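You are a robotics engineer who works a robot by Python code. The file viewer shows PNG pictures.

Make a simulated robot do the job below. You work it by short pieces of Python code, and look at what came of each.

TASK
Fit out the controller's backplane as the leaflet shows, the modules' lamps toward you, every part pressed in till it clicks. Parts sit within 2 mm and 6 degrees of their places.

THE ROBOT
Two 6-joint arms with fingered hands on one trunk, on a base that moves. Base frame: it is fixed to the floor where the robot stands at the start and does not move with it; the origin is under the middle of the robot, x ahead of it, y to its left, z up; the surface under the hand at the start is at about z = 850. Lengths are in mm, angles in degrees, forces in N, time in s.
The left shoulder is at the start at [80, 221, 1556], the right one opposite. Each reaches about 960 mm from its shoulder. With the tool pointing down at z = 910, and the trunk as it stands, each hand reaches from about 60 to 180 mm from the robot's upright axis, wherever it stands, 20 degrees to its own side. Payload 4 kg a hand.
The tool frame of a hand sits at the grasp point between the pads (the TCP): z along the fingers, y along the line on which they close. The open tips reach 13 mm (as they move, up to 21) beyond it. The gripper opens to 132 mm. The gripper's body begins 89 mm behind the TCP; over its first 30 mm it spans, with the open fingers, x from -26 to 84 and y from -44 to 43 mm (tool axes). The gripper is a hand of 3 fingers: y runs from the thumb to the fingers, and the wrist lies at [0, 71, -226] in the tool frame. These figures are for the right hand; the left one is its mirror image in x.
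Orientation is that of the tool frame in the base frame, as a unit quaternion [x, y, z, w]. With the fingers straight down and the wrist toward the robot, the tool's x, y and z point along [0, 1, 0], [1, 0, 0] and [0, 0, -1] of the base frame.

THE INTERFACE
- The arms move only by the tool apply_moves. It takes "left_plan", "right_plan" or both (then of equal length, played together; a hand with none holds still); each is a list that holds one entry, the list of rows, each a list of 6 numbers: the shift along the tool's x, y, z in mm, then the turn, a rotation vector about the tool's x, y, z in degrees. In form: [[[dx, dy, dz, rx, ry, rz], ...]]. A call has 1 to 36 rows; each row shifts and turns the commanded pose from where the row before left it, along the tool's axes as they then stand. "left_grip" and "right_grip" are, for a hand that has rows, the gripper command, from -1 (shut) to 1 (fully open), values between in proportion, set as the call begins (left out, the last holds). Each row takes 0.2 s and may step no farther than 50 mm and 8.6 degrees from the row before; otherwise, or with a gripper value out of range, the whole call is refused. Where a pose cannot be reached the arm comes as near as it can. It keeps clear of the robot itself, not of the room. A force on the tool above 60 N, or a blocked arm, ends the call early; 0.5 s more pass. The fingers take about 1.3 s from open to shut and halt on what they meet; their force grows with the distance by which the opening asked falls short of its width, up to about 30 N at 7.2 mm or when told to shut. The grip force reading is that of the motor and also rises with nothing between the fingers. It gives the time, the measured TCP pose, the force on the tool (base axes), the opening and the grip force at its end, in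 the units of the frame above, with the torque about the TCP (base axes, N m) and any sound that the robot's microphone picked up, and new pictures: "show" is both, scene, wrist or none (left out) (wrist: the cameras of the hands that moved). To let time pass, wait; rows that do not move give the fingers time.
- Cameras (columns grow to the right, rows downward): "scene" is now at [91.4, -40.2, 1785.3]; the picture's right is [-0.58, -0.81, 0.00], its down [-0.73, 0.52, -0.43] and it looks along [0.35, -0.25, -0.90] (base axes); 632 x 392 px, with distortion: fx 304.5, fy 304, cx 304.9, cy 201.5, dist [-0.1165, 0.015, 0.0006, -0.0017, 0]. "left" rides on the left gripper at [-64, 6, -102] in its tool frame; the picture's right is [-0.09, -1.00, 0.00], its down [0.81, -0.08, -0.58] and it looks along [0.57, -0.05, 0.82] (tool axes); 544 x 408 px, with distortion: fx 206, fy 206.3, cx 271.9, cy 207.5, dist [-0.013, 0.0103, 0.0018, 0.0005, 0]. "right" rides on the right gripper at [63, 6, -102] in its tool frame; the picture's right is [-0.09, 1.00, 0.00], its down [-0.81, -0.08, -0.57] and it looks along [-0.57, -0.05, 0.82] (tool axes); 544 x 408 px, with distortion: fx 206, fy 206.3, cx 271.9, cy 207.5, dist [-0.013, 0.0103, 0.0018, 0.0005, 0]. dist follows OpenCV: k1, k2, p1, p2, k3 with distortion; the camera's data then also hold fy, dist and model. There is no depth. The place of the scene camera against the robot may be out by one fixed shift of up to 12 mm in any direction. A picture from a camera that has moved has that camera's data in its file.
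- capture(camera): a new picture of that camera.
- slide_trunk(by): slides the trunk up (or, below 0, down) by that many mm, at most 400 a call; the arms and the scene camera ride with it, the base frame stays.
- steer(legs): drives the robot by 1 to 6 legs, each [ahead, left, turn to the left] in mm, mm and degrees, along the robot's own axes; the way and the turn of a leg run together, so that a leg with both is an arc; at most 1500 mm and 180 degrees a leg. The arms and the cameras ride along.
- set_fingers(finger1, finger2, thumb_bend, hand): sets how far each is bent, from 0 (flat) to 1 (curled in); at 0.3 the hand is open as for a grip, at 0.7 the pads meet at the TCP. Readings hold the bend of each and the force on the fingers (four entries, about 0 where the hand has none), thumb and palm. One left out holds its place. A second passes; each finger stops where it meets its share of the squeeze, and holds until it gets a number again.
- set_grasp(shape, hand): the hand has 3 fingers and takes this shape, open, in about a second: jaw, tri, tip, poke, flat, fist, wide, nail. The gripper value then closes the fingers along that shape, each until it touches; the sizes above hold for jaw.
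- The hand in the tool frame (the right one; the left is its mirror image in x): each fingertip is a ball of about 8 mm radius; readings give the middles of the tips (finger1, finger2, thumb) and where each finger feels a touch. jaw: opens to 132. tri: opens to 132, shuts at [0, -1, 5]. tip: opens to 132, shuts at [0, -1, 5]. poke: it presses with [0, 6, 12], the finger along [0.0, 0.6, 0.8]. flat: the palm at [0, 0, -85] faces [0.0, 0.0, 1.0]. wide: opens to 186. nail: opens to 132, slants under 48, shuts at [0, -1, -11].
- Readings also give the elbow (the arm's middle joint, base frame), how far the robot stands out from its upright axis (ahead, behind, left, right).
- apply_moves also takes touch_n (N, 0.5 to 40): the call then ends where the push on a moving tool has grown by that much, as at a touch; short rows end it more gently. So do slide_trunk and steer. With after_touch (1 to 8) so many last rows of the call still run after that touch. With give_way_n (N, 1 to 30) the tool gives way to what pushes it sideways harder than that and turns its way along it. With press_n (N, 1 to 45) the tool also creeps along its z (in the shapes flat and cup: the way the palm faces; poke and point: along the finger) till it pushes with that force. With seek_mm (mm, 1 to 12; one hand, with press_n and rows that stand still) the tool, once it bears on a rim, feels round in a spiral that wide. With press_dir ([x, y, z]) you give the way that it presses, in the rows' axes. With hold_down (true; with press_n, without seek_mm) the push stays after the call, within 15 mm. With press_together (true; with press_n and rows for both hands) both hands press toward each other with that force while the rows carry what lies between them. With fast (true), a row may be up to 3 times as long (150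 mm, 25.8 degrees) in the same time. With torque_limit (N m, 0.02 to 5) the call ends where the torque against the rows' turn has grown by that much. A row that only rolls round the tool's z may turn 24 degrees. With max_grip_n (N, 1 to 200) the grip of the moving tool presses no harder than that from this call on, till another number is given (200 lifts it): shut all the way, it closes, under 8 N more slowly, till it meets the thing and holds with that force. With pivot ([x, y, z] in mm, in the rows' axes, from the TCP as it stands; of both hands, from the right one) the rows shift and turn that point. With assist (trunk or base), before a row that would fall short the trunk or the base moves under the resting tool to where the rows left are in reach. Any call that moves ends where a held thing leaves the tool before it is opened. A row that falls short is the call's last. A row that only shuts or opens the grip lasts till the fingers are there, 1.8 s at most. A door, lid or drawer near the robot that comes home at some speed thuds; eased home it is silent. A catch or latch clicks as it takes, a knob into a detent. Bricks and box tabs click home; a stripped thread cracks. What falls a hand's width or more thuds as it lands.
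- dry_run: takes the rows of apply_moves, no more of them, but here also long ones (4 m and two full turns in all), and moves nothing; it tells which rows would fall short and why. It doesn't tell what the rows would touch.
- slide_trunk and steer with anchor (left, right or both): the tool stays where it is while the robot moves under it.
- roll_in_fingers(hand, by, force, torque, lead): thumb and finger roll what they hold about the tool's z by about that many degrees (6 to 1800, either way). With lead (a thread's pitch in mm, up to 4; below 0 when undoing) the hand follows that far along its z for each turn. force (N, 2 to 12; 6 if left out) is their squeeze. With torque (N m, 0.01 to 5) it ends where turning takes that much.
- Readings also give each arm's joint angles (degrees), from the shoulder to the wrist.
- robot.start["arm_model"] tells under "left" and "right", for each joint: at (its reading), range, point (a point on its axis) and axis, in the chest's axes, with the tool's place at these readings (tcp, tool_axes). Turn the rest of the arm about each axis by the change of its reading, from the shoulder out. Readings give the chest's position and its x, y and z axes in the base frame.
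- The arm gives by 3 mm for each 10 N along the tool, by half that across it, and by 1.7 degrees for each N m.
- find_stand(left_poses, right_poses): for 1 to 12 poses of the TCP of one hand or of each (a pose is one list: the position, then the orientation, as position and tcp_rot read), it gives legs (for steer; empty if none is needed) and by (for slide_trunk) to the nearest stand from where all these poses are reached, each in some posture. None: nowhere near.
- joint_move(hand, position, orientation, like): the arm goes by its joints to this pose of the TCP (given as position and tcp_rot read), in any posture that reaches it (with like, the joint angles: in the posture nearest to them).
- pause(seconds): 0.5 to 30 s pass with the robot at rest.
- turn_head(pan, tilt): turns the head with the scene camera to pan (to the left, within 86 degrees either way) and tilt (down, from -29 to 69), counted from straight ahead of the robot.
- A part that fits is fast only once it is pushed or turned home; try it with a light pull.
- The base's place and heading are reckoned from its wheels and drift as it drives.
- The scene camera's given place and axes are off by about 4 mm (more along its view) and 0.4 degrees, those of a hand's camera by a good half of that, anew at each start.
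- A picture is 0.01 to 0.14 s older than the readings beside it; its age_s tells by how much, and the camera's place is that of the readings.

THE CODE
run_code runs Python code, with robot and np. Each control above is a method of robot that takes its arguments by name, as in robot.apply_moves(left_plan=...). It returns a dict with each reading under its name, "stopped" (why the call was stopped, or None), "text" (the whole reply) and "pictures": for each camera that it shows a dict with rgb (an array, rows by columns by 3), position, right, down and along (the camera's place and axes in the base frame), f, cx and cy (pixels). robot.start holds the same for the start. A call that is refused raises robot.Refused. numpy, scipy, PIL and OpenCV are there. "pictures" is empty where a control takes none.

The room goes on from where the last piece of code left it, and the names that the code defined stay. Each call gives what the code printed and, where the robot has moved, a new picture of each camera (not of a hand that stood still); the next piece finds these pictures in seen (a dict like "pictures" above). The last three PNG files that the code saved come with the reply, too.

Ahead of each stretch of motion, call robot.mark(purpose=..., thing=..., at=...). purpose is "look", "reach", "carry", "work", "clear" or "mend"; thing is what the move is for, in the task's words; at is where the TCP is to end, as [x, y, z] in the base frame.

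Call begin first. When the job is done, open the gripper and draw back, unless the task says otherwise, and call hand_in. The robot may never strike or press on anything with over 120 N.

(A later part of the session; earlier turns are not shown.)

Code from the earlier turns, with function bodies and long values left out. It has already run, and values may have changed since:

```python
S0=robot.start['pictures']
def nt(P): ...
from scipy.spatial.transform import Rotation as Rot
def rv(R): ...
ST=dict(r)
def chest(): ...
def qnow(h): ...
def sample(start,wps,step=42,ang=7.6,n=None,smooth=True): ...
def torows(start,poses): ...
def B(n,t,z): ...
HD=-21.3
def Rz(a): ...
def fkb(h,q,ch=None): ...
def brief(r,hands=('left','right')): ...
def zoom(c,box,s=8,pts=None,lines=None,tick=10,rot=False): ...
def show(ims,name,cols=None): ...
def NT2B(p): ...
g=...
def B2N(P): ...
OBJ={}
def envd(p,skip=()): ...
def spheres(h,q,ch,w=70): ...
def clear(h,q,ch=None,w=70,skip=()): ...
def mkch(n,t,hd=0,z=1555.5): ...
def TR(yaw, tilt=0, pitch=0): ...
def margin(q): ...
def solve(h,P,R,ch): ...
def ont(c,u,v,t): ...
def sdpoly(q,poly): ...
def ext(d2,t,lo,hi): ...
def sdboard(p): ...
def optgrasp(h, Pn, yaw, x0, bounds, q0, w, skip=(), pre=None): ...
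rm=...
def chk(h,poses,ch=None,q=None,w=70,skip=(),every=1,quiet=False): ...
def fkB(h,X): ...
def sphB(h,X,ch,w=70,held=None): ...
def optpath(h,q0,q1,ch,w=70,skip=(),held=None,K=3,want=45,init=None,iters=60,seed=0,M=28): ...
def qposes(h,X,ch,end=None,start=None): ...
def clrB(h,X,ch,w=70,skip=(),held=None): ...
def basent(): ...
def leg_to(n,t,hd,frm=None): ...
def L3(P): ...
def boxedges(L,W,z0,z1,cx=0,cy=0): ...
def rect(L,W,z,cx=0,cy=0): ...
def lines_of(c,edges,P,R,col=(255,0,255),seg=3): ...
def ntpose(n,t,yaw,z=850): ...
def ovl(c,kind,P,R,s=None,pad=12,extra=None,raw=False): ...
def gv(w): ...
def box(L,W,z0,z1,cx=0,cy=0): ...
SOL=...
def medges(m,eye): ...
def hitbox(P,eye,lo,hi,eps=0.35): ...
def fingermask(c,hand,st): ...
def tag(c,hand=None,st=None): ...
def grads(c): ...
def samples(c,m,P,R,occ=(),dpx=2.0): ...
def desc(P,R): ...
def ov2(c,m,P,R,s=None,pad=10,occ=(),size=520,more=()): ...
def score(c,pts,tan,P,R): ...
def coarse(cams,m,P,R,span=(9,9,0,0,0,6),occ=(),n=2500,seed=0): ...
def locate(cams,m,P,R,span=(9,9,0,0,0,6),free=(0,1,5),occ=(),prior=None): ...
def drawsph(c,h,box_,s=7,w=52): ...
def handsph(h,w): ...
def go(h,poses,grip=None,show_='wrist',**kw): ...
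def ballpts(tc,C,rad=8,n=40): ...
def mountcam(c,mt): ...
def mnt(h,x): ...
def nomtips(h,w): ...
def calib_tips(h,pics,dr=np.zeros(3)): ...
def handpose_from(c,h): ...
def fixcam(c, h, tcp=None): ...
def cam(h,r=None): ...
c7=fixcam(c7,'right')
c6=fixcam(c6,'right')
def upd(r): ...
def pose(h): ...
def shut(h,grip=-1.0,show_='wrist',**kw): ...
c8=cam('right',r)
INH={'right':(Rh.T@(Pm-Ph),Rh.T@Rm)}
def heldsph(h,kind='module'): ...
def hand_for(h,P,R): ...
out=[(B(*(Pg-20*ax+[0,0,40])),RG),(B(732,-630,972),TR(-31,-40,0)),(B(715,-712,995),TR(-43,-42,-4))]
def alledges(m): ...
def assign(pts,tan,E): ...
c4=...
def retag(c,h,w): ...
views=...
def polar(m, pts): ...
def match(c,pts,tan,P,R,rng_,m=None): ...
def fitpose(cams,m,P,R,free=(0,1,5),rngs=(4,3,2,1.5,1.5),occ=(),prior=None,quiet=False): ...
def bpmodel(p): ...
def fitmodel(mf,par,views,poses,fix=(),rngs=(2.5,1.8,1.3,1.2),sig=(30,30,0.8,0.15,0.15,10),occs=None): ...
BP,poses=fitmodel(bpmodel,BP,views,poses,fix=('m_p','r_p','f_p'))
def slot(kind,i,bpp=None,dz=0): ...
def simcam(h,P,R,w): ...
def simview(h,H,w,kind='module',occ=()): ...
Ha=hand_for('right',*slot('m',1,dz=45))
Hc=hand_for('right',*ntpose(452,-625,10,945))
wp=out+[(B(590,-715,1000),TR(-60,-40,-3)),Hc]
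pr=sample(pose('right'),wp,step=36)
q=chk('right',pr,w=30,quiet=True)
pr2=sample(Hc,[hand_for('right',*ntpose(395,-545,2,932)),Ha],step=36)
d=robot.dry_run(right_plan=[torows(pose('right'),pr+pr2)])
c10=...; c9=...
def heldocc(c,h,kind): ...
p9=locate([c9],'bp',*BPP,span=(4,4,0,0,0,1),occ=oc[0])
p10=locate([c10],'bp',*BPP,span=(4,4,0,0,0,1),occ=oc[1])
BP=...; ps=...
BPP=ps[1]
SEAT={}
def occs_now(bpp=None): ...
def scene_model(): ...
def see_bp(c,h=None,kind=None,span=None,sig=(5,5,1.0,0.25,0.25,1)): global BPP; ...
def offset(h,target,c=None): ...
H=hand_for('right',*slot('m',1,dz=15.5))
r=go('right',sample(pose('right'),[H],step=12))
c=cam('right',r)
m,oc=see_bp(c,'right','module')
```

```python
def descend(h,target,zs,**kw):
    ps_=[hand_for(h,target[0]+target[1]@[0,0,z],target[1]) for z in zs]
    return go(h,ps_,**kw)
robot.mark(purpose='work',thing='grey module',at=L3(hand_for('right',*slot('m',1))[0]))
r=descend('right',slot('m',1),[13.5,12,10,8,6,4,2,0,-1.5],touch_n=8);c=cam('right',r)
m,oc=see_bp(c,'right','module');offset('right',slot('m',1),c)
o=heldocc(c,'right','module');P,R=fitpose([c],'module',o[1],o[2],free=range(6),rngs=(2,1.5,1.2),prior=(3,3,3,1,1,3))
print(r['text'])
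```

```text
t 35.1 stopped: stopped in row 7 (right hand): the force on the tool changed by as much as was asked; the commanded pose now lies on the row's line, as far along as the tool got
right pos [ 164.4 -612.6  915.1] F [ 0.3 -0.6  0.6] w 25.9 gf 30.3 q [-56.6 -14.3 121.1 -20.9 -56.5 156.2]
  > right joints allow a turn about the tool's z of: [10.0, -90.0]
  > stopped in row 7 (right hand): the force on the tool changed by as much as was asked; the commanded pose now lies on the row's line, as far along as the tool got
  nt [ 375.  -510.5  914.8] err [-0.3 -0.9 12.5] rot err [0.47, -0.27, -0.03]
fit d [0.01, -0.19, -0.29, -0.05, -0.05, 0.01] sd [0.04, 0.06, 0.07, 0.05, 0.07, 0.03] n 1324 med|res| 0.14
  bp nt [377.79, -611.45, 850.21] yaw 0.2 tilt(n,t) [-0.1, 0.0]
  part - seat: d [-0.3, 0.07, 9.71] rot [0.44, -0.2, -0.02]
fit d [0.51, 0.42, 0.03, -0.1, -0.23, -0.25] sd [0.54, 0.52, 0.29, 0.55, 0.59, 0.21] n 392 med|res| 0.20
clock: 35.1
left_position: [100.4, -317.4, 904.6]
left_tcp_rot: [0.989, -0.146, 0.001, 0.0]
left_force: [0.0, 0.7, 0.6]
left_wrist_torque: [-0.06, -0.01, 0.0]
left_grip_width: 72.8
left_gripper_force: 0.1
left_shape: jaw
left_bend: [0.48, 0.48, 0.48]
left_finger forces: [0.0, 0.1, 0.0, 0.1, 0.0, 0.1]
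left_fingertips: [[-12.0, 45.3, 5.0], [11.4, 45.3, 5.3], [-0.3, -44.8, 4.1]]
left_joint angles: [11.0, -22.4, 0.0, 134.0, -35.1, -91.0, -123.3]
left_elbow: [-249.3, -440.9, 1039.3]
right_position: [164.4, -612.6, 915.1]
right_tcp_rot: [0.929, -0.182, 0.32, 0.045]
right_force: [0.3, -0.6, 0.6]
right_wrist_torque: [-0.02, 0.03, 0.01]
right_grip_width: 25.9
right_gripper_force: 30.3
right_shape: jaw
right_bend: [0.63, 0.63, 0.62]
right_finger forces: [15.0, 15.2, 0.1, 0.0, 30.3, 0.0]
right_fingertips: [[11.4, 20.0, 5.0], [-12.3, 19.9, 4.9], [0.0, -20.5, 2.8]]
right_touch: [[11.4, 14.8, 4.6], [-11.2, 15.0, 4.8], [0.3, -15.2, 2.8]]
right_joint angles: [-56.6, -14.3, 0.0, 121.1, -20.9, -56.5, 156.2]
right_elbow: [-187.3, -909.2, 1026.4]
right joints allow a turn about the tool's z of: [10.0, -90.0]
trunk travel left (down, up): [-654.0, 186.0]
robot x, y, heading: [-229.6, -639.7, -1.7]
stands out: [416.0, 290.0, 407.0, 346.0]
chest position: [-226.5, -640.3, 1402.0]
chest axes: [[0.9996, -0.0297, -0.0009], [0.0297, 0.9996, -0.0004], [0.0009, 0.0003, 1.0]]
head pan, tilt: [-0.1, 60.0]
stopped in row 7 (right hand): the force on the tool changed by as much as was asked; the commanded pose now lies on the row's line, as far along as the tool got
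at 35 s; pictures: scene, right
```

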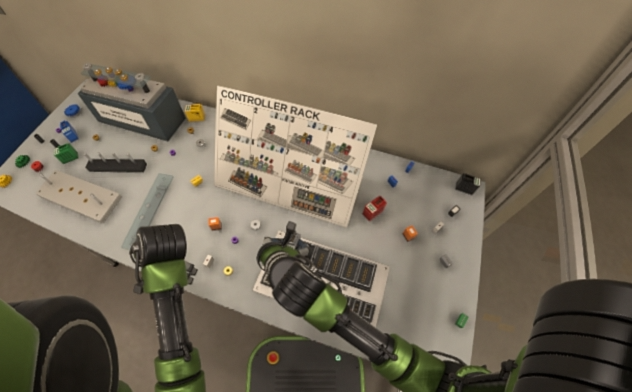

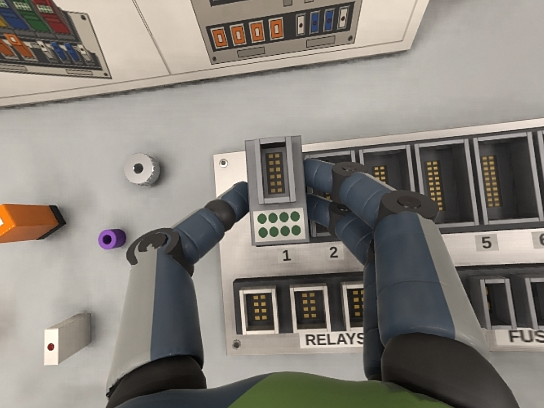

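```python
def press(h,n,seek=None,rows=3,show_='wrist',**kw):
    P,R=pose(h);d=[float(v) for v in R.T@np.array([0,0,-1.])]
    a={h+'_plan':[[[0.]*6]*rows]}
    if seek: a['seek_mm']=seek
    r=upd(robot.apply_moves(show=show_,press_n=n,press_dir=d,**a,**kw));brief(r,(h,))
    print('  moved',np.round(B2N(pose(h)[0]-P),1),'T',r[h+'_wrist_torque'],[ (k,v) for k,v in r.items() if 'mean' in k or 'sound' in k]);return r
r=press('right',20,seek=3);c=cam('right',r)
m,oc=see_bp(c,'right','module');offset('right',slot('m',1),c)
o=heldocc(c,'right','module');P,R=fitpose([c],'module',o[1],o[2],free=range(6),rngs=(3,2,1.5,1.2),prior=(3,3,3,2,2,3));print(desc(P,R),desc(*slot('m',1)))
```

```text
t 39.3 stopped: stopped in row 3 (right hand): it sank and bears again, or is held from two sides; the commanded pose is now the measured one
right pos [ 163.7 -611.   906.7] F [-2.3  0.   3.4] w 26.1 gf 30.1 q [-57.5 -13.9 119.3 -21.7 -56.9 153.8]
  > right joints allow a turn about the tool's z of: [10.0, -90.0]
  > the right tool went since the first touch: [-0.4, 0.9, -7.8]
  > stopped in row 3 (right hand): it sank and bears again, or is held from two sides; the commanded pose is now the measured one
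  moved [-0.9  0.2 -7.8] T [-0.03, 0.03, 0.01] [('left_mean force', [-0.05, -0.04, 0.05]), ('right_mean force', [0.32, -0.47, 5.45])]
fit d [-0.01, -0.01, -0.02, -0.04, 0.02, -0.0] sd [0.04, 0.05, 0.06, 0.05, 0.06, 0.03] n 1462 med|res| 0.15
  bp nt [377.51, -611.62, 850.48] yaw 0.2 tilt(n,t) [0.0, 0.0]
  part - seat: d [0.32, -1.55, 1.79] rot [-2.56, -1.99, 1.94]
fit d [-0.7, 0.13, 0.24, 0.5, 0.86, -2.28] sd [0.63, 1.04, 0.31, 1.04, 0.69, 0.3] n 379 med|res| 0.11
nt [376.71, -513.03, 867.51] yaw -0.1 tilt(n,t) [-1.1, 2.1] nt [377.1, -511.61, 865.51] yaw 0.2 tilt(n,t) [0.0, 0.0]
at 39 s; pictures: scene, right
```

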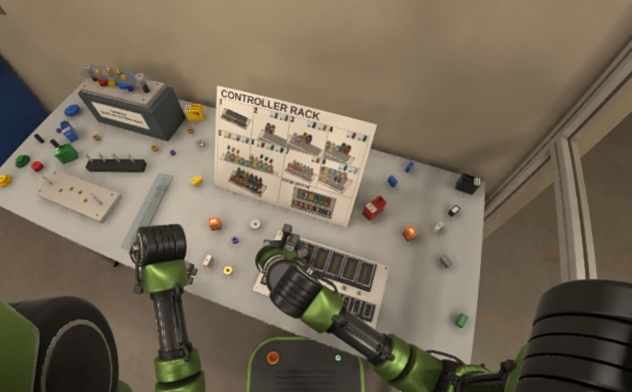

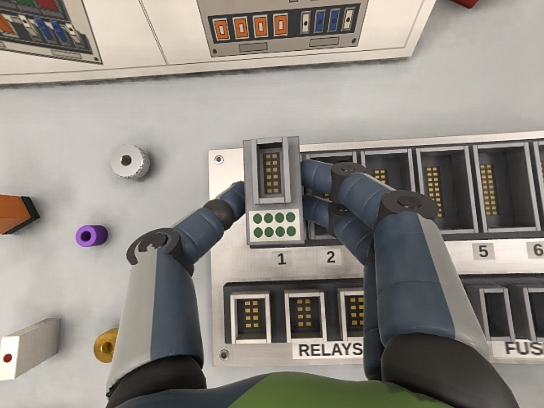

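```python
def set_inh(h,c,P,R):
    Ph,Rh=c['tcp'];INH[h]=(Rh.T@(P-Ph),Rh.T@R);print('  inh',np.round(INH[h][0],2))
set_inh('right',c,P,R)
r=descend('right',slot('m',1),[2.0,1.5],show_='none')
r=press('right',28);c=cam('right',r)
m,oc=see_bp(c,'right','module');offset('right',slot('m',1),c)
o=heldocc(c,'right','module');P,R=fitpose([c],'module',o[1],o[2],free=range(6),rngs=(3,2,1.5,1.2),prior=(3,3,3,2,2,3));print(desc(P,R),desc(*slot('m',1)))
```

```text
inh [-23.1   2.   32.2]
t 40.1 stopped: None
right pos [ 163.8 -611.3  906.7] F [-3.6 -0.5  2.3] w 26.6 gf 29.9 q [-56.1 -14.7 120.1 -19.1 -54.9 152.9]
  > right joints allow a turn about the tool's z of: [10.0, -90.0]
  nt [ 374.7 -510.   906.7] err [-0.6  0.3  0.1] rot err [-0.12, 0.14, 0.26]
t 41.1 stopped: None
right pos [ 163.5 -611.4  901.7] F [-2.6 -5.  17.9] w 28.0 gf 29.6 q [-56.2 -14.9 119.1 -19.8 -53.6 153.6]
  > right joints allow a turn about the tool's z of: [10.0, -90.0]
  > heard: snap
  moved [ 0.5 -0.5 -4.8] T [-0.12, 0.05, -0.15] [('left_mean force', [-0.12, -0.06, 0.2]), ('right_mean force', [-3.33, -3.58, 12.27])]
fit d [0.01, -0.42, -0.64, 0.0, 0.04, -0.02] sd [0.04, 0.05, 0.07, 0.05, 0.07, 0.03] n 1349 med|res| 0.16
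  bp nt [377.53, -611.62, 849.86] yaw 0.3 tilt(n,t) [0.0, -0.0]
  part - seat: d [0.14, -0.12, -2.72] rot [0.04, -0.33, 0.1]
fit d [-0.33, 1.63, 1.16, 0.87, 0.4, 0.08] sd [0.59, 0.63, 0.26, 0.68, 0.65, 0.22] n 397 med|res| 0.20
nt [376.89, -510.12, 863.42] yaw 0.4 tilt(n,t) [0.1, -0.9] nt [377.09, -511.63, 864.98] yaw 0.3 tilt(n,t) [0.0, -0.0]
at 41 s; pictures: scene, right
```

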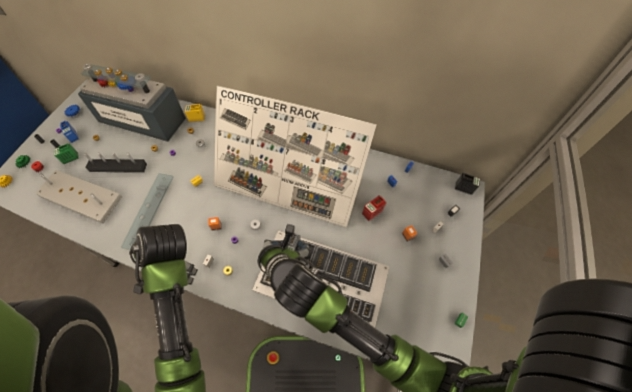

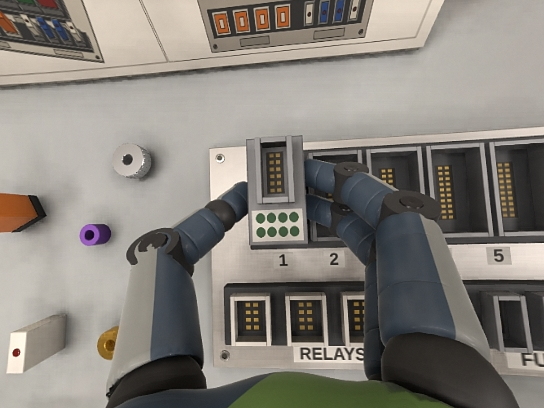

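```python
def shift(h,dnt,n=1,still=0,**kw):
    P,R=pose(h);d=NT2B(np.array(dnt,float))
    return go(h,[(P+d*(i+1)/n,R) for i in range(n)]+[(P+d,R)]*still,**kw)
robot.mark(purpose='work',thing='grey module',at=L3(pose('right')[0]+[0,0,4]))
r=shift('right',[0,0,4.5],2,2);c=cam('right',r);print(r.get('right_mean force'))
m,oc=see_bp(c,'right','module');offset('right',slot('m',1),c)
P,R=fitpose([c],'module',*slot('m',1),free=(0,1,2,5),rngs=(3,2,1.5,1.2));print(desc(P,R),desc(*slot('m',1)))
```

```text
t 41.9 stopped: None
right pos [ 163.6 -611.4  902. ] F [-3.7 -2.6  9.3] w 28.0 gf 30.0 q [-56.  -14.8 119.3 -19.6 -54.1 153.6]
  > right joints allow a turn about the tool's z of: [10.0, -90.0]
  nt [ 374.3 -510.   902.2] err [-0.9  0.5 -4.1] rot err [-0.16, 0.26, -0.24]
[-3.23, -2.34, 8.93]
fit d [0.02, -0.37, -0.56, -0.02, -0.03, 0.0] sd [0.04, 0.05, 0.07, 0.06, 0.07, 0.03] n 1320 med|res| 0.17
  bp nt [376.67, -611.04, 849.94] yaw 0.3 tilt(n,t) [-0.0, 0.0]
  part - seat: d [-0.05, -0.29, -2.42] rot [-0.1, -0.0, -0.15]
fit d [-0.13, 0.34, -1.67, 0.51] sd [0.05, 0.06, 0.27, 0.2] n 388 med|res| 0.23
nt [376.07, -510.7, 863.35] yaw 0.8 tilt(n,t) [-0.0, 0.0] nt [376.2, -511.04, 865.03] yaw 0.3 tilt(n,t) [-0.0, 0.0]
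at 42 s; pictures: scene
```

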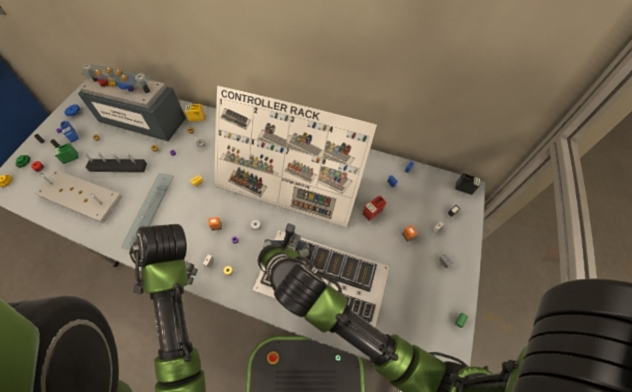

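```python
r=shift('right',[0,0,7.0],2,2);c=cam('right',r);print(r.get('right_mean force'))
m,oc=see_bp(c,'right','module');offset('right',slot('m',1),c)
P,R=fitpose([c],'module',*slot('m',1,dz=-1.5),free=(0,1,2,5),rngs=(3,2,1.5,1.2));print(desc(P,R),desc(*slot('m',1)))
```

```text
t 42.8 stopped: None
right pos [ 164.3 -611.4  903.1] F [-4.4 -0.9 -5.3] w 27.3 gf 29.5 q [-55.9 -14.6 119.6 -19.1 -54.8 153.4]
  > right joints allow a turn about the tool's z of: [10.0, -90.0]
  nt [ 376.2 -509.6  903.1] err [ 1.9  0.4 -6.1] rot err [-0.12, 0.42, -0.05]
[-4.27, -0.25, -4.1]
fit d [0.07, -0.36, -0.53, 0.04, -0.05, -0.1] sd [0.08, 0.07, 0.09, 0.07, 0.08, 0.04] n 1286 med|res| 0.08
  bp nt [375.85, -610.61, 849.97] yaw 0.3 tilt(n,t) [-0.1, -0.0]
  part - seat: d [2.4, -0.42, -1.65] rot [-0.28, 0.44, -0.22]
fit d [-0.65, 0.27, 1.55, 0.03] sd [0.07, 0.06, 0.3, 0.21] n 393 med|res| 0.20
nt [374.68, -510.35, 865.21] yaw 0.3 tilt(n,t) [-0.1, -0.0] nt [375.34, -510.62, 865.16] yaw 0.3 tilt(n,t) [-0.1, -0.0]
at 43 s; pictures: scene
```

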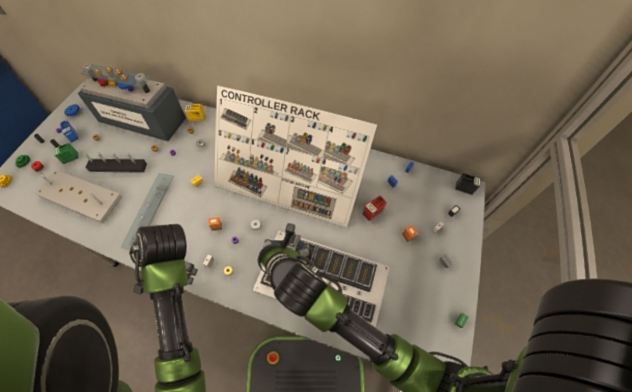

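```python
SEAT['grey']=('module',np.array([0,100,BP['ms_h']-0.5]))
OBJ.update(grey=(378,-511,0,56,30,76),bpl=(336,-610.5,0,180,320,27),yellow=(733,1,-68,56,30,60),blue=(520,412,52,56,30,60),green=(428,345,-43,56,30,60))
for st in [(40,220,0,1480),(50,200,-5,1480),(50,230,-8,1470),(30,240,-10,1450),(50,180,0,1500)]:
    ch=mkch(*st);print(st)
    for nm,h,Pn,R,w,sk in [('black ins','right',(378,-551,905),TR(0,15),56,()),('black above','right',(378,-551,990),TR(0,15),56,()),('yellow ins','right',(378,-591,905),TR(0,15),56,()),('yellow above','right',(378,-591,990),TR(0,15),56,()),
          ('yellow pick','right',(735,-4,890),TR(-158,10),52,('yellow',)),('yellow above','right',(730,-20,980),TR(-158,10),52,('yellow',)),('green pick','right',(428,345,890),TR(137,0),74,('green',)),('blue pick','left',(520,412,890),TR(-128,0),74,('blue',))]:
        print('  ',nm,[(q,'%.0f %s'%clear(h,q,ch,w,sk+('grey','bpl'))) for q in solve(h,B(*Pn),R,ch) if q[4]<0])
```

```text
(40, 220, 0, 1480)
   black ins [(array([ 56.5,  36.2,  46.8, -40.6, -95.8, -50.6]), '64 finger-table')]
   black above [(array([  56.5,   34.5,   64.1,  -42.7, -107.4,  -61.1]), '126 finger-board')]
   yellow ins [(array([ 58.6,  48.6,  23.8, -40.9, -86.4, -45.2]), '64 finger-table')]
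   yellow above [(array([  58.5,   41.7,   51.5,  -41.9, -102. ,  -58.9]), '126 finger-board')]
   yellow pick [(array([  6.5,  31. ,  53.9,  30.9, -55.7, 144.1]), '12 finger-wall')]
   yellow above [(array([  8.2,  29.4,  71.5,  27.7, -70.5, 151.3]), '17 finger-wall')]
   green pick [(array([ -57.6,   13.6,   81.1,  -39.8, -100.4,  -84.9]), '52 finger-table')]
   blue pick [(array([ -13.2,   -3.2,  101.3,  -36.2,  -81. , -114.5]), '30 finger-green')]
(50, 200, -5, 1480)
   black ins [(array([ 49.2,  32.3,  53.6, -40.4, -99.4, -50.7]), '64 finger-table')]
   black above [(array([  49.2,   31.5,   69.2,  -43. , -110.5,  -60.9]), '126 finger-board')]
   yellow ins [(array([ 51.5,  41.1,  38.1, -40.4, -92.9, -48.1]), '64 finger-table')]
   yellow above [(array([  51.4,   37.8,   58.3,  -42.2, -105.6,  -59.4]), '126 finger-board')]
   yellow pick [(array([ -1.2,  32.7,  51. ,  29.9, -53.3, 146.3]), '12 finger-wall')]
   yellow above [(array([  0.4,  30.6,  69.6,  26.4, -68.6, 153.5]), '17 finger-wall')]
   green pick [(array([-63.3,  18.2,  74.6, -39.5, -99.4, -83.2]), '52 finger-table')]
   blue pick [(array([  -4.6,   -8.3,  106.4,  -35.2,  -78.9, -117.5]), '30 finger-green')]
(50, 230, -8, 1470)
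   black ins [(array([ 46.8,  39. ,  43.6, -40.2, -96.5, -49. ]), '64 finger-table')]
   black above [(array([  46.8,   37.1,   61.3,  -42.5, -108.4,  -59.7]), '126 finger-board')]
   yellow ins []
   yellow above [(array([  48.9,   44.5,   47.9,  -41.6, -102.6,  -57.1]), '126 finger-board')]
   yellow pick [(array([ -1.7,  35.7,  47.6,  31.4, -54.2, 143.3]), '12 finger-wall')]
   yellow above [(array([ -0. ,  33.5,  66.4,  27.8, -69.5, 151. ]), '17 finger-wall')]
   green pick [(array([-63.4,  15.5,  80.1, -40. , -99.7, -87.2]), '52 finger-table')]
   blue pick [(array([  -6.2,   -9.1,  108.8,  -36.3,  -82.9, -114.8]), '30 finger-green')]
(30, 240, -10, 1450)
   black ins [(array([ 43.1,  44.8,  36.5, -39.7, -96.5, -46.9]), '64 finger-table')]
   black above [(array([  43.1,   42.1,   55.7,  -42.2, -109.1,  -57.9]), '126 finger-board')]
   yellow ins []
   yellow above [(array([  45.2,   50.5,   39.9,  -41.1, -102.2,  -54.5]), '126 finger-board')]
   yellow pick [(array([ -3.2,  42.5,  38.7,  32.5, -52.7, 141.5]), '12 finger-wall')]
   yellow above [(array([ -1.6,  39.4,  59.5,  28.2, -68.8, 150.1]), '17 finger-wall')]
   green pick [(array([-62.1,  17.2,  81.1, -40.3, -99.7, -91.5]), '52 finger-table')]
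   blue pick [(array([  -4.6,   -6.7,  109.8,  -36.3,  -85.9, -116.5]), '30 finger-green')]
(50, 180, 0, 1500)
   black ins [(array([ 55.1,  28.2,  56.9, -40.5, -98.3, -50.9]), '64 finger-table')]
   black above [(array([  55.1,   27.2,   72.8,  -42.9, -109.4,  -61.1]), '126 finger-board')]
   yellow ins [(array([ 57.4,  36.2,  43.5, -40.6, -92.6, -49. ]), '64 finger-table')]
   yellow above [(array([  57.3,   33.4,   62.7,  -42.3, -105. ,  -60. ]), '126 finger-board')]
   yellow pick [(array([  2.5,  29. ,  53.7,  29.6, -51.8, 147.1]), '12 finger-wall')]
   yellow above [(array([  4.2,  26.7,  72.6,  25.9, -67.3, 154.3]), '17 finger-wall')]
   green pick [(array([-61. ,  18.8,  70.4, -38.9, -98.4, -78.7]), '52 finger-table')]
   blue pick [(array([  -7.1,   -5.7,  100.6,  -34.9,  -74.8, -117.7]), '30 finger-green')]
at 43 s; pictures: none, as the robot has not moved
```

```python
robot.mark(purpose='clear',thing='grey module',at=L3(pose('right')[0]+[0,0,55]))
r=shut('right',gv(50));c=cam('right',r)
P,R=fitpose([c],'module',*slot('m',1,dz=-0.5),free=(0,1,2,5),rngs=(3,2,1.5,1.2));print(desc(P,R))
Pb,Rb=locate([c4],'module',*ntpose(760,-943,88),span=(6,6,0,0,0,5))
ch=chest();P0,R0=pose('right')
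up=[(P0+[0,0,55],R0)];q=chk('right',sample(pose('right'),up),w=50,quiet=True,skip=('grey','bpl'))
Hpre=(B(748,-943,945),TR(88,15));qb=[s for s in solve('right',*Hpre,ch) if s[4]<0];print(qb)
X=optpath('right',q,qb[0],ch,w=76,want=45,K=4,iters=90)
pr=sample(pose('right'),up+qposes('right',X,ch,end=Hpre),step=46,ang=8.3);chk('right',pr,w=76,every=3,skip=('grey','bpl'));print(len(pr))
```

```text
t 44.6 stopped: None
right pos [ 165.5 -612.3  902.9] F [ 0.8 -0.3  0.1] w 49.3 gf 0.0 q [-55.8 -14.6 119.6 -19.  -54.8 153.3]
  > right joints allow a turn about the tool's z of: [10.0, -90.0]
  tips [[11.7, 33.3, 4.0], [-11.2, 33.1, 5.6], [-0.3, -32.7, 3.6]] ff [0.0, 0.1, 0.0, 0.0, 0.1, 0.1] T [0.03, 0.01, -0.02] nt [ 376.1 -510.3  902.9]
fit d [0.64, -0.36, 1.62, -0.37] sd [0.06, 0.05, 0.23, 0.18] n 399 med|res| 0.16
nt [375.97, -510.98, 866.28] yaw -0.1 tilt(n,t) [-0.1, -0.0]
fit d [-0.18, -0.7, -1.92] sd [0.25, 0.42, 1.0] n 194 med|res| 0.22
   nt [754.41, -945.67, 850.0] yaw 87.5 tilt(n,t) [0.0, 0.0]
worst (73.6, 'elbow-fence', 0) max e 0.0 min margin 13
[array([ 20.5,  25.1,  85.3, -40.5, -94.9, -92.7])]
path cost 305 clear [10, 20, 29, 37, 44, 50, 52, 53, 52, 46, 51, 52, 55, 60, 68, 77, 81, 87, 98, 99, 99, 98, 86, 74, 61, 45, 32, 25]
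0 [ 376.1 -510.3  948.9] [-55.1 -12.6 125.6 -16.8 -62.3 149.7] e0.0 79 elbow-fence
3 [ 441.1 -549.7  990.1] [-47.7  -7.8 127.4 -15.7 -78.5 123.1] e0.0 100 finger-board
6 [ 488.2 -600.9 1014.9] [-41.2  -6.6 128.5 -18.5 -91.4  97. ] e0.0 67 finger-board
9 [ 515.7 -659.9 1024.5] [ -35.6   -9.   129.7  -25.4 -100.1   72. ] e0.0 46 finger-board
12 [ 547.4 -715.  1026.3] [ -27.4  -11.5  129.5  -33.8 -102.6   44.2] e0.0 69 finger-red
15 [ 593.9 -761.6 1021.8] [ -16.   -10.5  126.6  -41.2 -100.    13.1] e0.0 78 finger-board
18 [ 639.1 -805.9 1013.3] [  -5.6   -4.3  121.5  -47.6 -100.3  -18.2] e0.0 99 finger-fw2
21 [ 680.3 -852.6  998.5] [   3.7    5.7  112.9  -50.9 -102.3  -48.9] e0.0 95 finger-wall
24 [ 723.6 -901.5  967.1] [ 13.5  17.1  98.1 -46.7 -99.4 -76. ] e0.0 52 finger-black
26 [ 748. -943.  945.] [ 20.5  25.1  85.3 -40.5 -94.9 -92.7] e0.0 25 finger-black
worst (24.6, 'finger-black', 26) max e 0.0 min margin 7
27
at 45 s; pictures: scene, right
```

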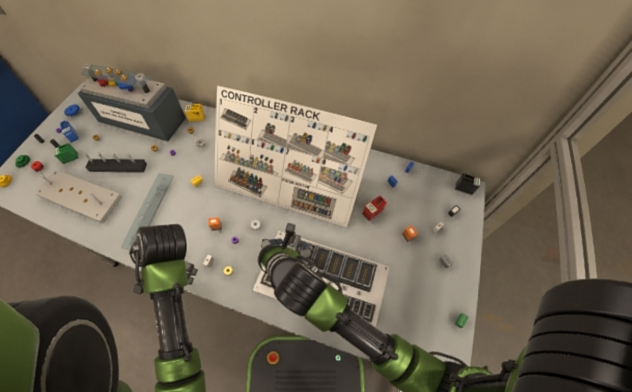

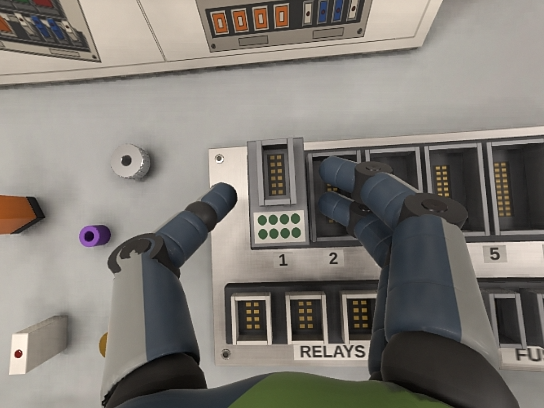

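```python
def reach_ok(h,poses):
    d=robot.dry_run(**{h+'_plan':[torows(pose(h),poses)]});ok='every row is in reach' in d['text']
    if not ok: print(d['text'])
    return ok
Hpre=(B(745,-945.5,945),TR(87.5,15));pr[-1]=Hpre
if reach_ok('right',pr):
    robot.mark(purpose='reach',thing='black module',at=L3(B(755,-945.5,893)))
    r=go('right',pr,grip=76);c=cam('right',r)
    Pb,Rb=locate([c],'module',Pb,Rb,span=(6,6,0,0,0,4))
    P2,R2=fitpose([c],'module',Pb,Rb,free=(0,1,2,5),rngs=(2,1.5,1.2));print(desc(P2,R2))
    show([ov2(c,'module',Pb,Rb,size=900)],'a.png')
```

```text
t 51.3 stopped: None
right pos [  352.9 -1149.4   947.3] F [-0.2  0.   0.1] w 75.6 gf 0.1 q [ 20.6  24.2  87.7 -40.3 -95.8 -93. ]
  > right joints allow a turn about the tool's z of: [30.0, -70.0]
  nt [ 746.7 -942.1  948. ] err [1.7 3.4 3. ] rot err [0.26, -0.31, 0.02]
fit d [0.13, -0.06, 0.38] sd [0.1, 0.11, 0.4] n 305 med|res| 0.20
   nt [752.32, -945.26, 850.0] yaw 88.5 tilt(n,t) [0.0, 0.0]
fit d [-0.05, -0.17, -0.26, -0.05] sd [0.12, 0.33, 0.48, 0.4] n 305 med|res| 0.21
nt [752.49, -945.31, 849.74] yaw 88.5 tilt(n,t) [0.0, 0.0]
at 51 s; pictures: scene, right, a.png
```

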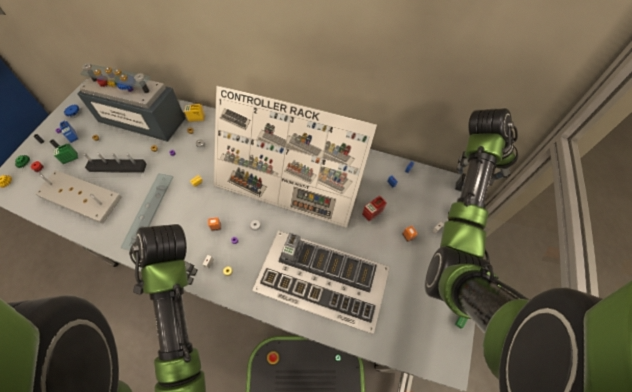

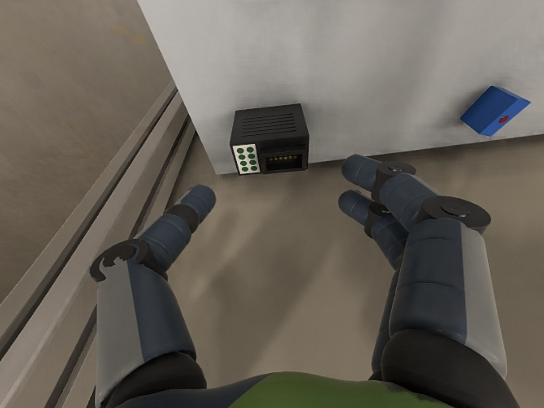

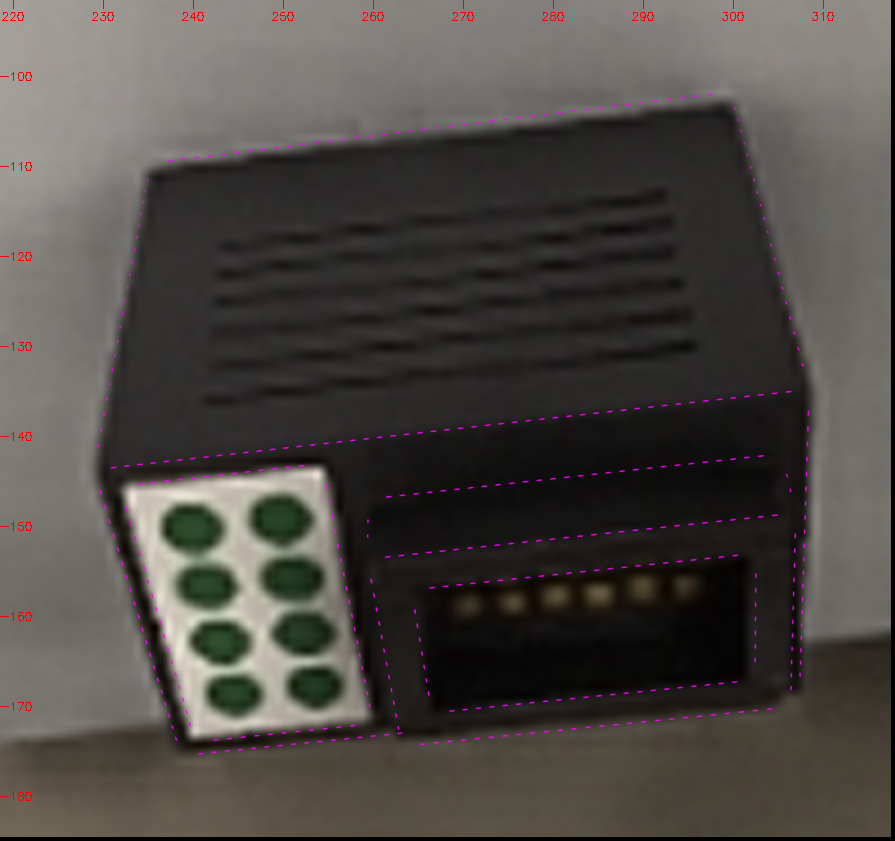

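```python
c11=c
MP=dict(L=56,W=30,H=51,hx=9.5,hL=32.8,hW=18.8,hH=8,hw=3,lx=-18.2,lL=16.2,lW=26.8)
def mmodel(p): return dict(boxes=[box(p['L'],p['W'],0,p['H']),box(p['hL'],p['hW'],p['H'],p['H']+p['hH'],p['hx'])],rects=[(p['lL'],p['lW'],p['H']+.2,p['lx'],0),(p['hL']-2*p['hw'],p['hW']-2*p['hw'],p['H']+p['hH'],p['hx'],0)])
cl0=retag(S0['left'],'left',132)
pr_=locate([c9],'module',*ntpose(*rm[:3]),span=(5,5,0,0,0,4));pg_=locate([cl0],'module',*ntpose(*g[:3]),span=(5,5,0,0,0,4));pb_=locate([cl0],'module',*ntpose(520,412,52),span=(15,15,0,0,0,12))
MP,ps_=fitmodel(mmodel,MP,[c11,c9,cl0,cl0,c7,c8,c6],[(Pb,Rb),pr_,pg_,pb_,ntpose(744.1,-518.5,62.9),ntpose(746.08,-519.78,64.8),ntpose(745.24,-517.25,62.9)],fix=('L',),rngs=(2,1.5,1.2,1.2),sig=(30,30,1.5,.2,.2,10))
show([ov2(cc,mmodel(MP),*p,size=500) for cc,p in zip([c11,c9,cl0,cl0,c8,c6],ps_[:4]+ps_[5:])],'a.png',3)
```

```text
fit d [-0.22, -0.1, 0.52] sd [0.17, 0.1, 0.31] n 283 med|res| 0.16
   nt [570.11, -687.75, 850.0] yaw -33.2 tilt(n,t) [0.0, 0.0]
fit d [0.09, 0.2, -0.56] sd [0.06, 0.05, 0.18] n 544 med|res| 0.20
   nt [428.61, 345.03, 850.0] yaw -43.2 tilt(n,t) [0.0, 0.0]
fit d [-0.04, -0.15, -0.46] sd [0.09, 0.06, 0.23] n 394 med|res| 0.15
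   nt [514.02, 412.77, 850.0] yaw 57.4 tilt(n,t) [0.0, 0.0]
{'W': '29.84±0.10', 'H': '51.51±0.32', 'hx': '8.96±0.08', 'hL': '32.44±0.11', 'hW': '18.49±0.09', 'hH': '7.52±0.11', 'hw': '2.89±0.05', 'lx': '-18.31±0.09', 'lL': '16.29±0.10', 'lW': '26.32±0.14'}
nt [752.42, -945.25, 850.82] yaw 88.1 tilt(n,t) [-0.2, 0.1]
nt [570.4, -687.89, 850.88] yaw -33.3 tilt(n,t) [-0.1, -0.0]
nt [428.77, 345.11, 850.65] yaw -43.1 tilt(n,t) [-0.0, -0.1]
nt [514.18, 412.78, 851.61] yaw 57.4 tilt(n,t) [0.0, -0.0]
nt [744.25, -518.51, 851.76] yaw 62.6 tilt(n,t) [0.0, -0.0]
nt [746.24, -519.55, 851.76] yaw 64.5 tilt(n,t) [0.1, -0.1]
nt [745.3, -516.97, 850.91] yaw 62.6 tilt(n,t) [0.0, 0.0]
at 51 s; pictures: a.png
```

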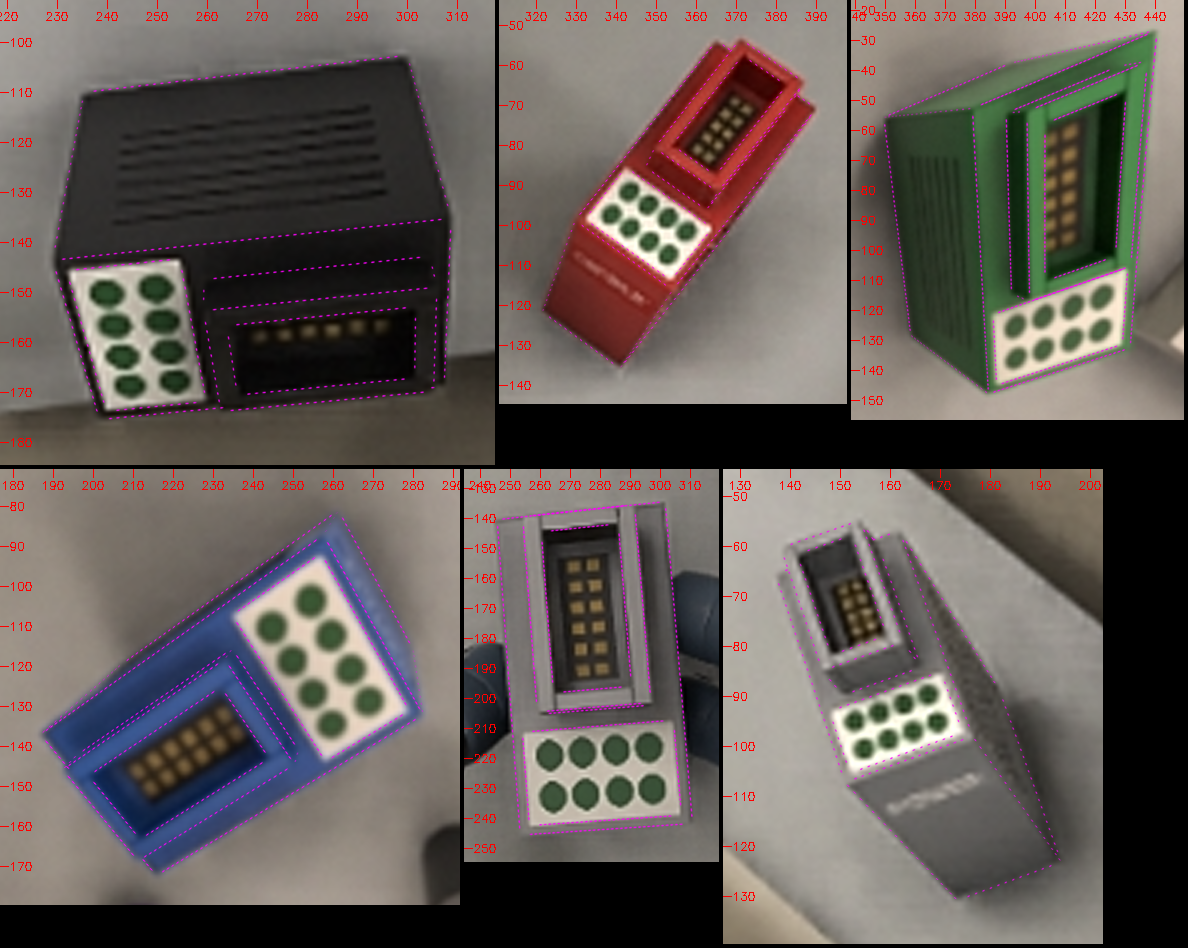

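```python
MP.update(W=29.9,H=51.6,hx=9,hL=32.5,hW=18.5,hH=7.6,hw=2.9);SOL['module']=mmodel(MP)
def yaw_of(R): Q=Rz(-HD)@R;return np.degrees(np.arctan2(Q[1,0],Q[0,0]))
def grasp_pose(P,R,ydeg,zc,tilt=0,along=0,pitch=0):
    # tool y at ydeg from the part's x; the tips' middle zc above the part's foot
    Rt=TR(yaw_of(R)+ydeg,tilt,pitch);C=np.array([P[0],P[1],850+zc])+along*R[:,0]
    return C-Rt@np.array([0,0,4.5]),Rt
Pb,Rb=ps_[0];Hg=grasp_pose(Pb,Rb,0,37,15);print(nt(Hg[0]))
pr=sample(pose('right'),[(Hg[0]+[0,0,30]-2*Hg[1][:,0]*0,Hg[1]),Hg],step=16);chk('right',pr,w=76,skip=('black',))
robot.mark(purpose='reach',thing='black module',at=L3(Hg[0]))
r=go('right',pr);c=cam('right',r)
Pb,Rb=fitpose([c],'module',Pb,Rb,free=(0,1,2,5),rngs=(3,2,1.5,1.2));Ph,Rh=c['tcp'];print(desc(Pb,Rb),'centre in tool',Rh.T@(Pb+[0,0,37]-Ph))
```

```text
[ 751.3 -945.2  891.3]
0 [ 749.9 -944.3  934.2] [ 20.6  24.8  84.  -40.3 -93.6 -91.6] e0.0 39 finger-wall
1 [ 751.3 -945.2  920. ] [ 20.7  24.6  81.9 -40.3 -91.7 -90.4] e0.0 38 finger-wall
2 [ 751.3 -945.2  905.7] [ 20.7  24.2  80.1 -40.2 -90.1 -89. ] e0.0 38 finger-wall
3 [ 751.3 -945.2  891.3] [ 20.7  23.9  78.1 -40.3 -88.3 -87.6] e0.0 38 finger-wall
worst (37.7, 'finger-wall', 1) max e 0.0 min margin 16
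t 52.8 stopped: None
right pos [  358.  -1153.7   889.2] F [1.2 0.3 0.3] w 75.6 gf 0.0 q [ 21.   23.2  79.4 -39.9 -88.2 -87.7]
  > right joints allow a turn about the tool's z of: [50.0, -70.0]
  nt [ 752.6 -945.3  890. ] err [ 1.3 -0.1 -1.3] rot err [0.32, -0.24, -0.01]
fit d [-0.3, -0.99, 0.28, -0.03] sd [0.06, 0.16, 0.14, 0.25] n 406 med|res| 0.15
nt [753.4, -945.58, 851.11] yaw 88.0 tilt(n,t) [-0.2, 0.1] centre in tool [-0.3 -0.3  2.1]
at 53 s; pictures: scene, right
```

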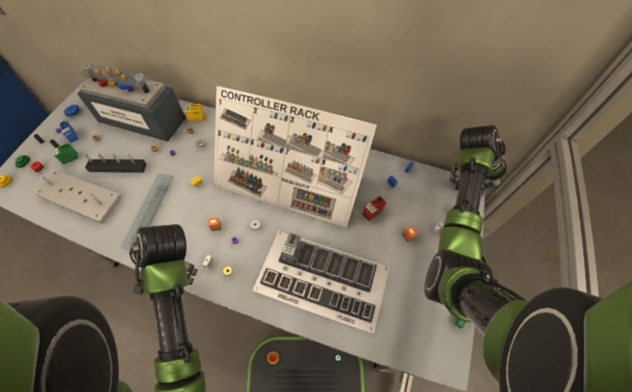

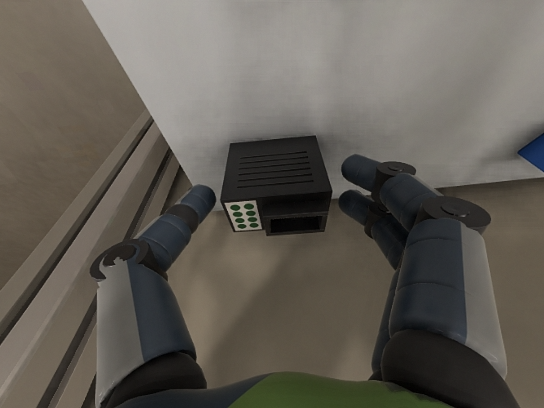

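```python
def measure_held(h,c,kind,P,R,prior=(3,3,3,2,2,3),span=None,size=700,name='a.png'):
    if span: P,R=coarse([c],kind,P,R,span,n=1200)
    P,R=fitpose([c],kind,P,R,free=range(6),rngs=(3,2,1.5,1.2),prior=prior);print('  ',desc(P,R));set_inh(h,c,P,R)
    if name: show([ov2(c,kind,P,R,size=size,pad=22)],name)
    return P,R
r=shut('right');c=cam('right',r)
P,R=measure_held('right',c,'module',Pb,Rb)
```

```text
t 54.5 stopped: None
right pos [  357.8 -1154.1   889. ] F [ 0.4  0.1 -0.4] w 50.2 gf 30.2 q [ 20.9  23.5  78.9 -40.  -88.5 -88. ]
  > right joints allow a turn about the tool's z of: [50.0, -70.0]
  tips [[11.4, 33.4, 5.1], [-11.8, 33.5, 5.3], [0.8, -31.7, 3.1]] ff [15.6, 15.4, 0.1, 0.0, 31.0, 0.0] T [0.02, -0.02, 0.03] nt [ 752.4 -944.9  889.3]
fit d [0.06, -0.3, -0.36, -0.33, 0.37, 0.37] sd [0.46, 0.22, 0.23, 0.18, 0.5, 0.56] n 407 med|res| 0.10
   nt [753.7, -945.53, 850.75] yaw 88.4 tilt(n,t) [-0.6, 0.4]
  inh [ 8.5 -0.8 37.6]
at 55 s; pictures: scene, right, a.png
```

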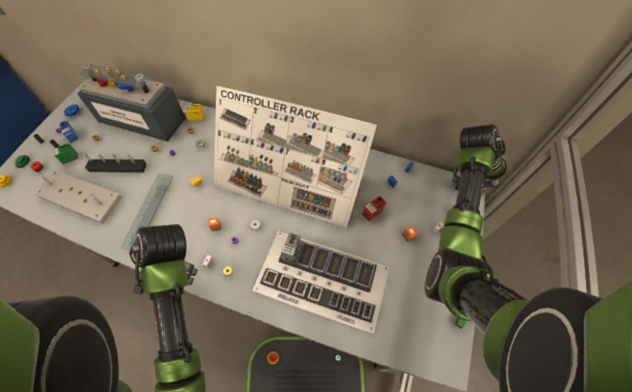

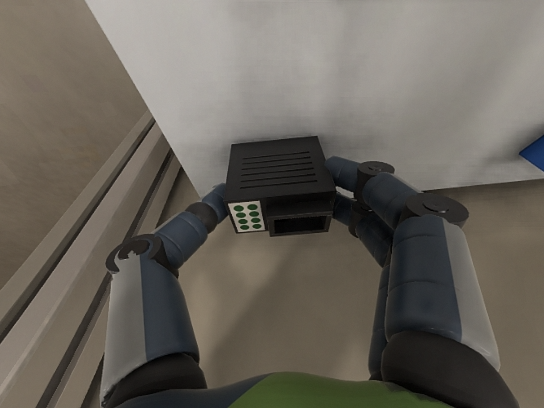

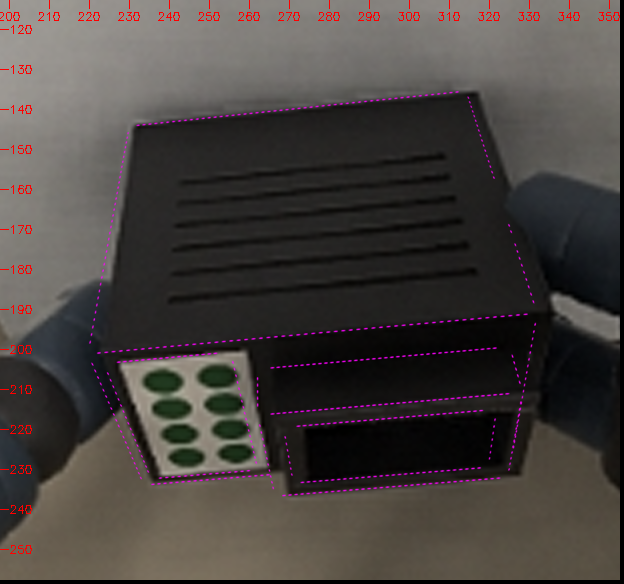

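```python
def measure_held(h,c,kind,P,R,prior=(3,3,3,2,2,3),span=(3,3,1.5,1.5,2,3),size=700,name='a.png'):
    if span: P,R=coarse([c],kind,P,R,span,n=2000)
    P,R=fitpose([c],kind,P,R,free=range(6),rngs=(2,1.5,1.2,1.2),prior=prior);print('  ',desc(P,R));set_inh(h,c,P,R)
    if name: show([ov2(c,kind,P,R,size=size,pad=22)],name)
    return P,R
P,R=measure_held('right',c,'module',Pb,Rb,size=1000);print(ST.get('right_touch'))
Ph,Rh=c['tcp'];print([R.T@(Ph+Rh@np.array(tp)-P) for tp in ST['right_touch']])
```

```text
fit d [-0.14, 0.27, 0.1, 0.04, 0.07, 0.43] sd [0.23, 0.18, 0.17, 0.16, 0.3, 0.37] n 407 med|res| 0.13
   nt [753.41, -944.23, 851.14] yaw 87.7 tilt(n,t) [-0.7, 1.2]
  inh [ 8.7  0.5 37.1]
[[12.1, 28.6, 5.3], [-11.6, 28.7, 5.4], [-0.5, -27.2, 3.5]]
[array([27.2, 11.2, 30.7]), array([ 27.4, -11.8,  36.4]), array([-28.6,  -1. ,  34.2])]
at 55 s; pictures: a.png
```

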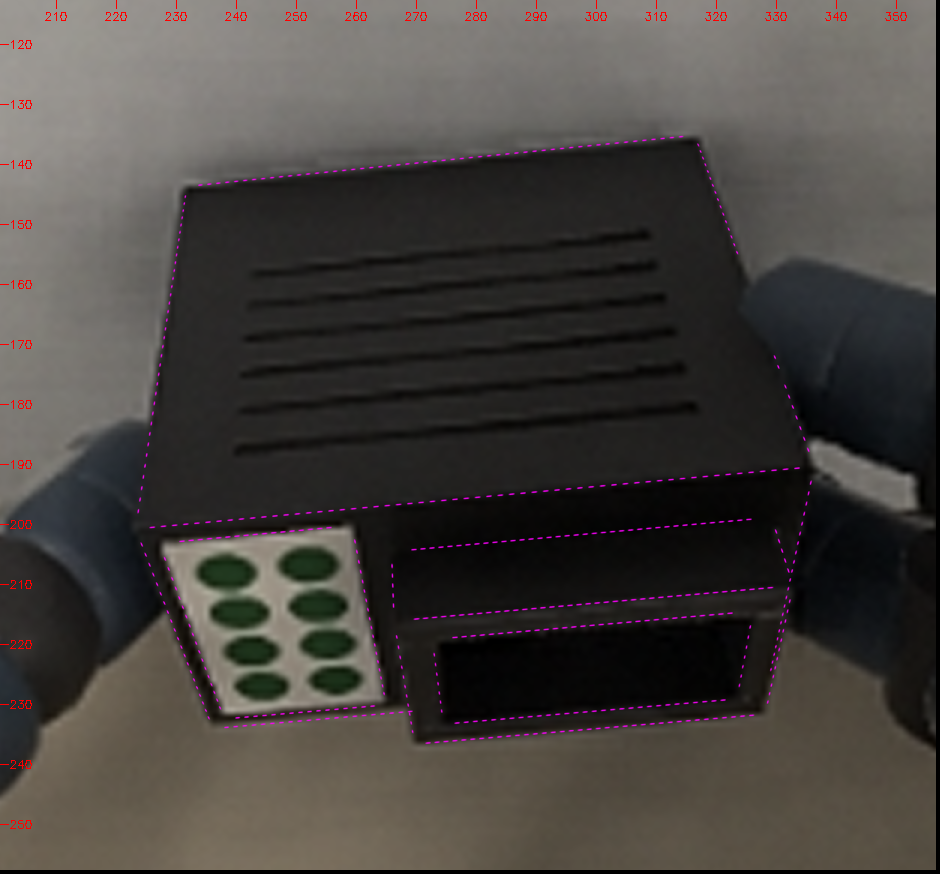

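```python
del OBJ['black'];P0,R0=pose('right')
wp=[(P0+NT2B([-6,3,35]),R0),(B(640,-925,952),TR(86,12)),(B(475,-905,945),TR(86,8))]
pr=sample(pose('right'),wp,step=42);q=chk('right',pr,w=52,every=2)
# clearance of both arms during the drive
b0=basent();ql=qnow('left')
for s in np.linspace(0,1,7):
    hd=b0[2]*(1-s);ch=mkch(b0[0]+(45-b0[0])*s-37*4*s*(1-s),b0[1]+(190-b0[1])*s,hd,1502)
    print('%.2f'%s,clear('right',q,ch,52),clear('left',ql,ch,72),nt(fkb('right',q,ch)[0]))
print(leg_to(45,190,0))
```

```text
0 [ 744.2 -941.1  927.1] [ 20.4  23.9  84.3 -40.2 -93.6 -91.4] e0.0 45 finger-wall
2 [ 670.6 -929.2  950. ] [  18.8   15.4  101.2  -42.1 -103.2  -96.2] e0.0 58 finger-pblack
4 [ 592.4 -918.5  951.8] [  17.1    5.7  114.7  -43.8 -108.8  -98.7] e0.0 52 finger-fw2
6 [ 514.1 -909.1  948.8] [  14.9   -4.6  126.2  -45.  -112.3  -99.4] e0.0 66 finger-fw2
7 [ 475. -905.  945.] [  13.5  -10.2  131.   -45.2 -113.3  -98.5] e0.0 75 finger-rel4
worst (45.2, 'finger-wall', 0) max e 0.0 min margin -3
0.00 (83.6881518970307, 'finger-fence') (168.4189995039867, 'finger-table') [ 481.7 -903.5 1046.7]
0.17 (155.74023887703763, 'finger-bpl') (168.4189995039867, 'finger-table') [ 452.1 -784.7 1046.7]
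0.33 (128.31245429019984, 'finger-board') (168.41899950398647, 'finger-table') [ 429.2 -665.  1046.7]
0.50 (105.68713758249045, 'finger-grey') (168.4189995039867, 'finger-table') [ 413.1 -544.4 1046.7]
0.67 (114.57807753019534, 'finger-grey') (136.91898447095093, 'finger-green') [ 403.9 -422.9 1046.7]
0.83 (147.89295536255278, 'finger-board') (107.1747861855273, 'finger-green') [ 401.6 -300.3 1046.7]
1.00 (151.04850305240865, 'finger-board') (135.2303687400577, 'finger-green') [ 406.3 -176.6 1046.7]
[175.08866584324932, 856.3902991047898, -19.6]
at 55 s; pictures: none, as the robot has not moved
```

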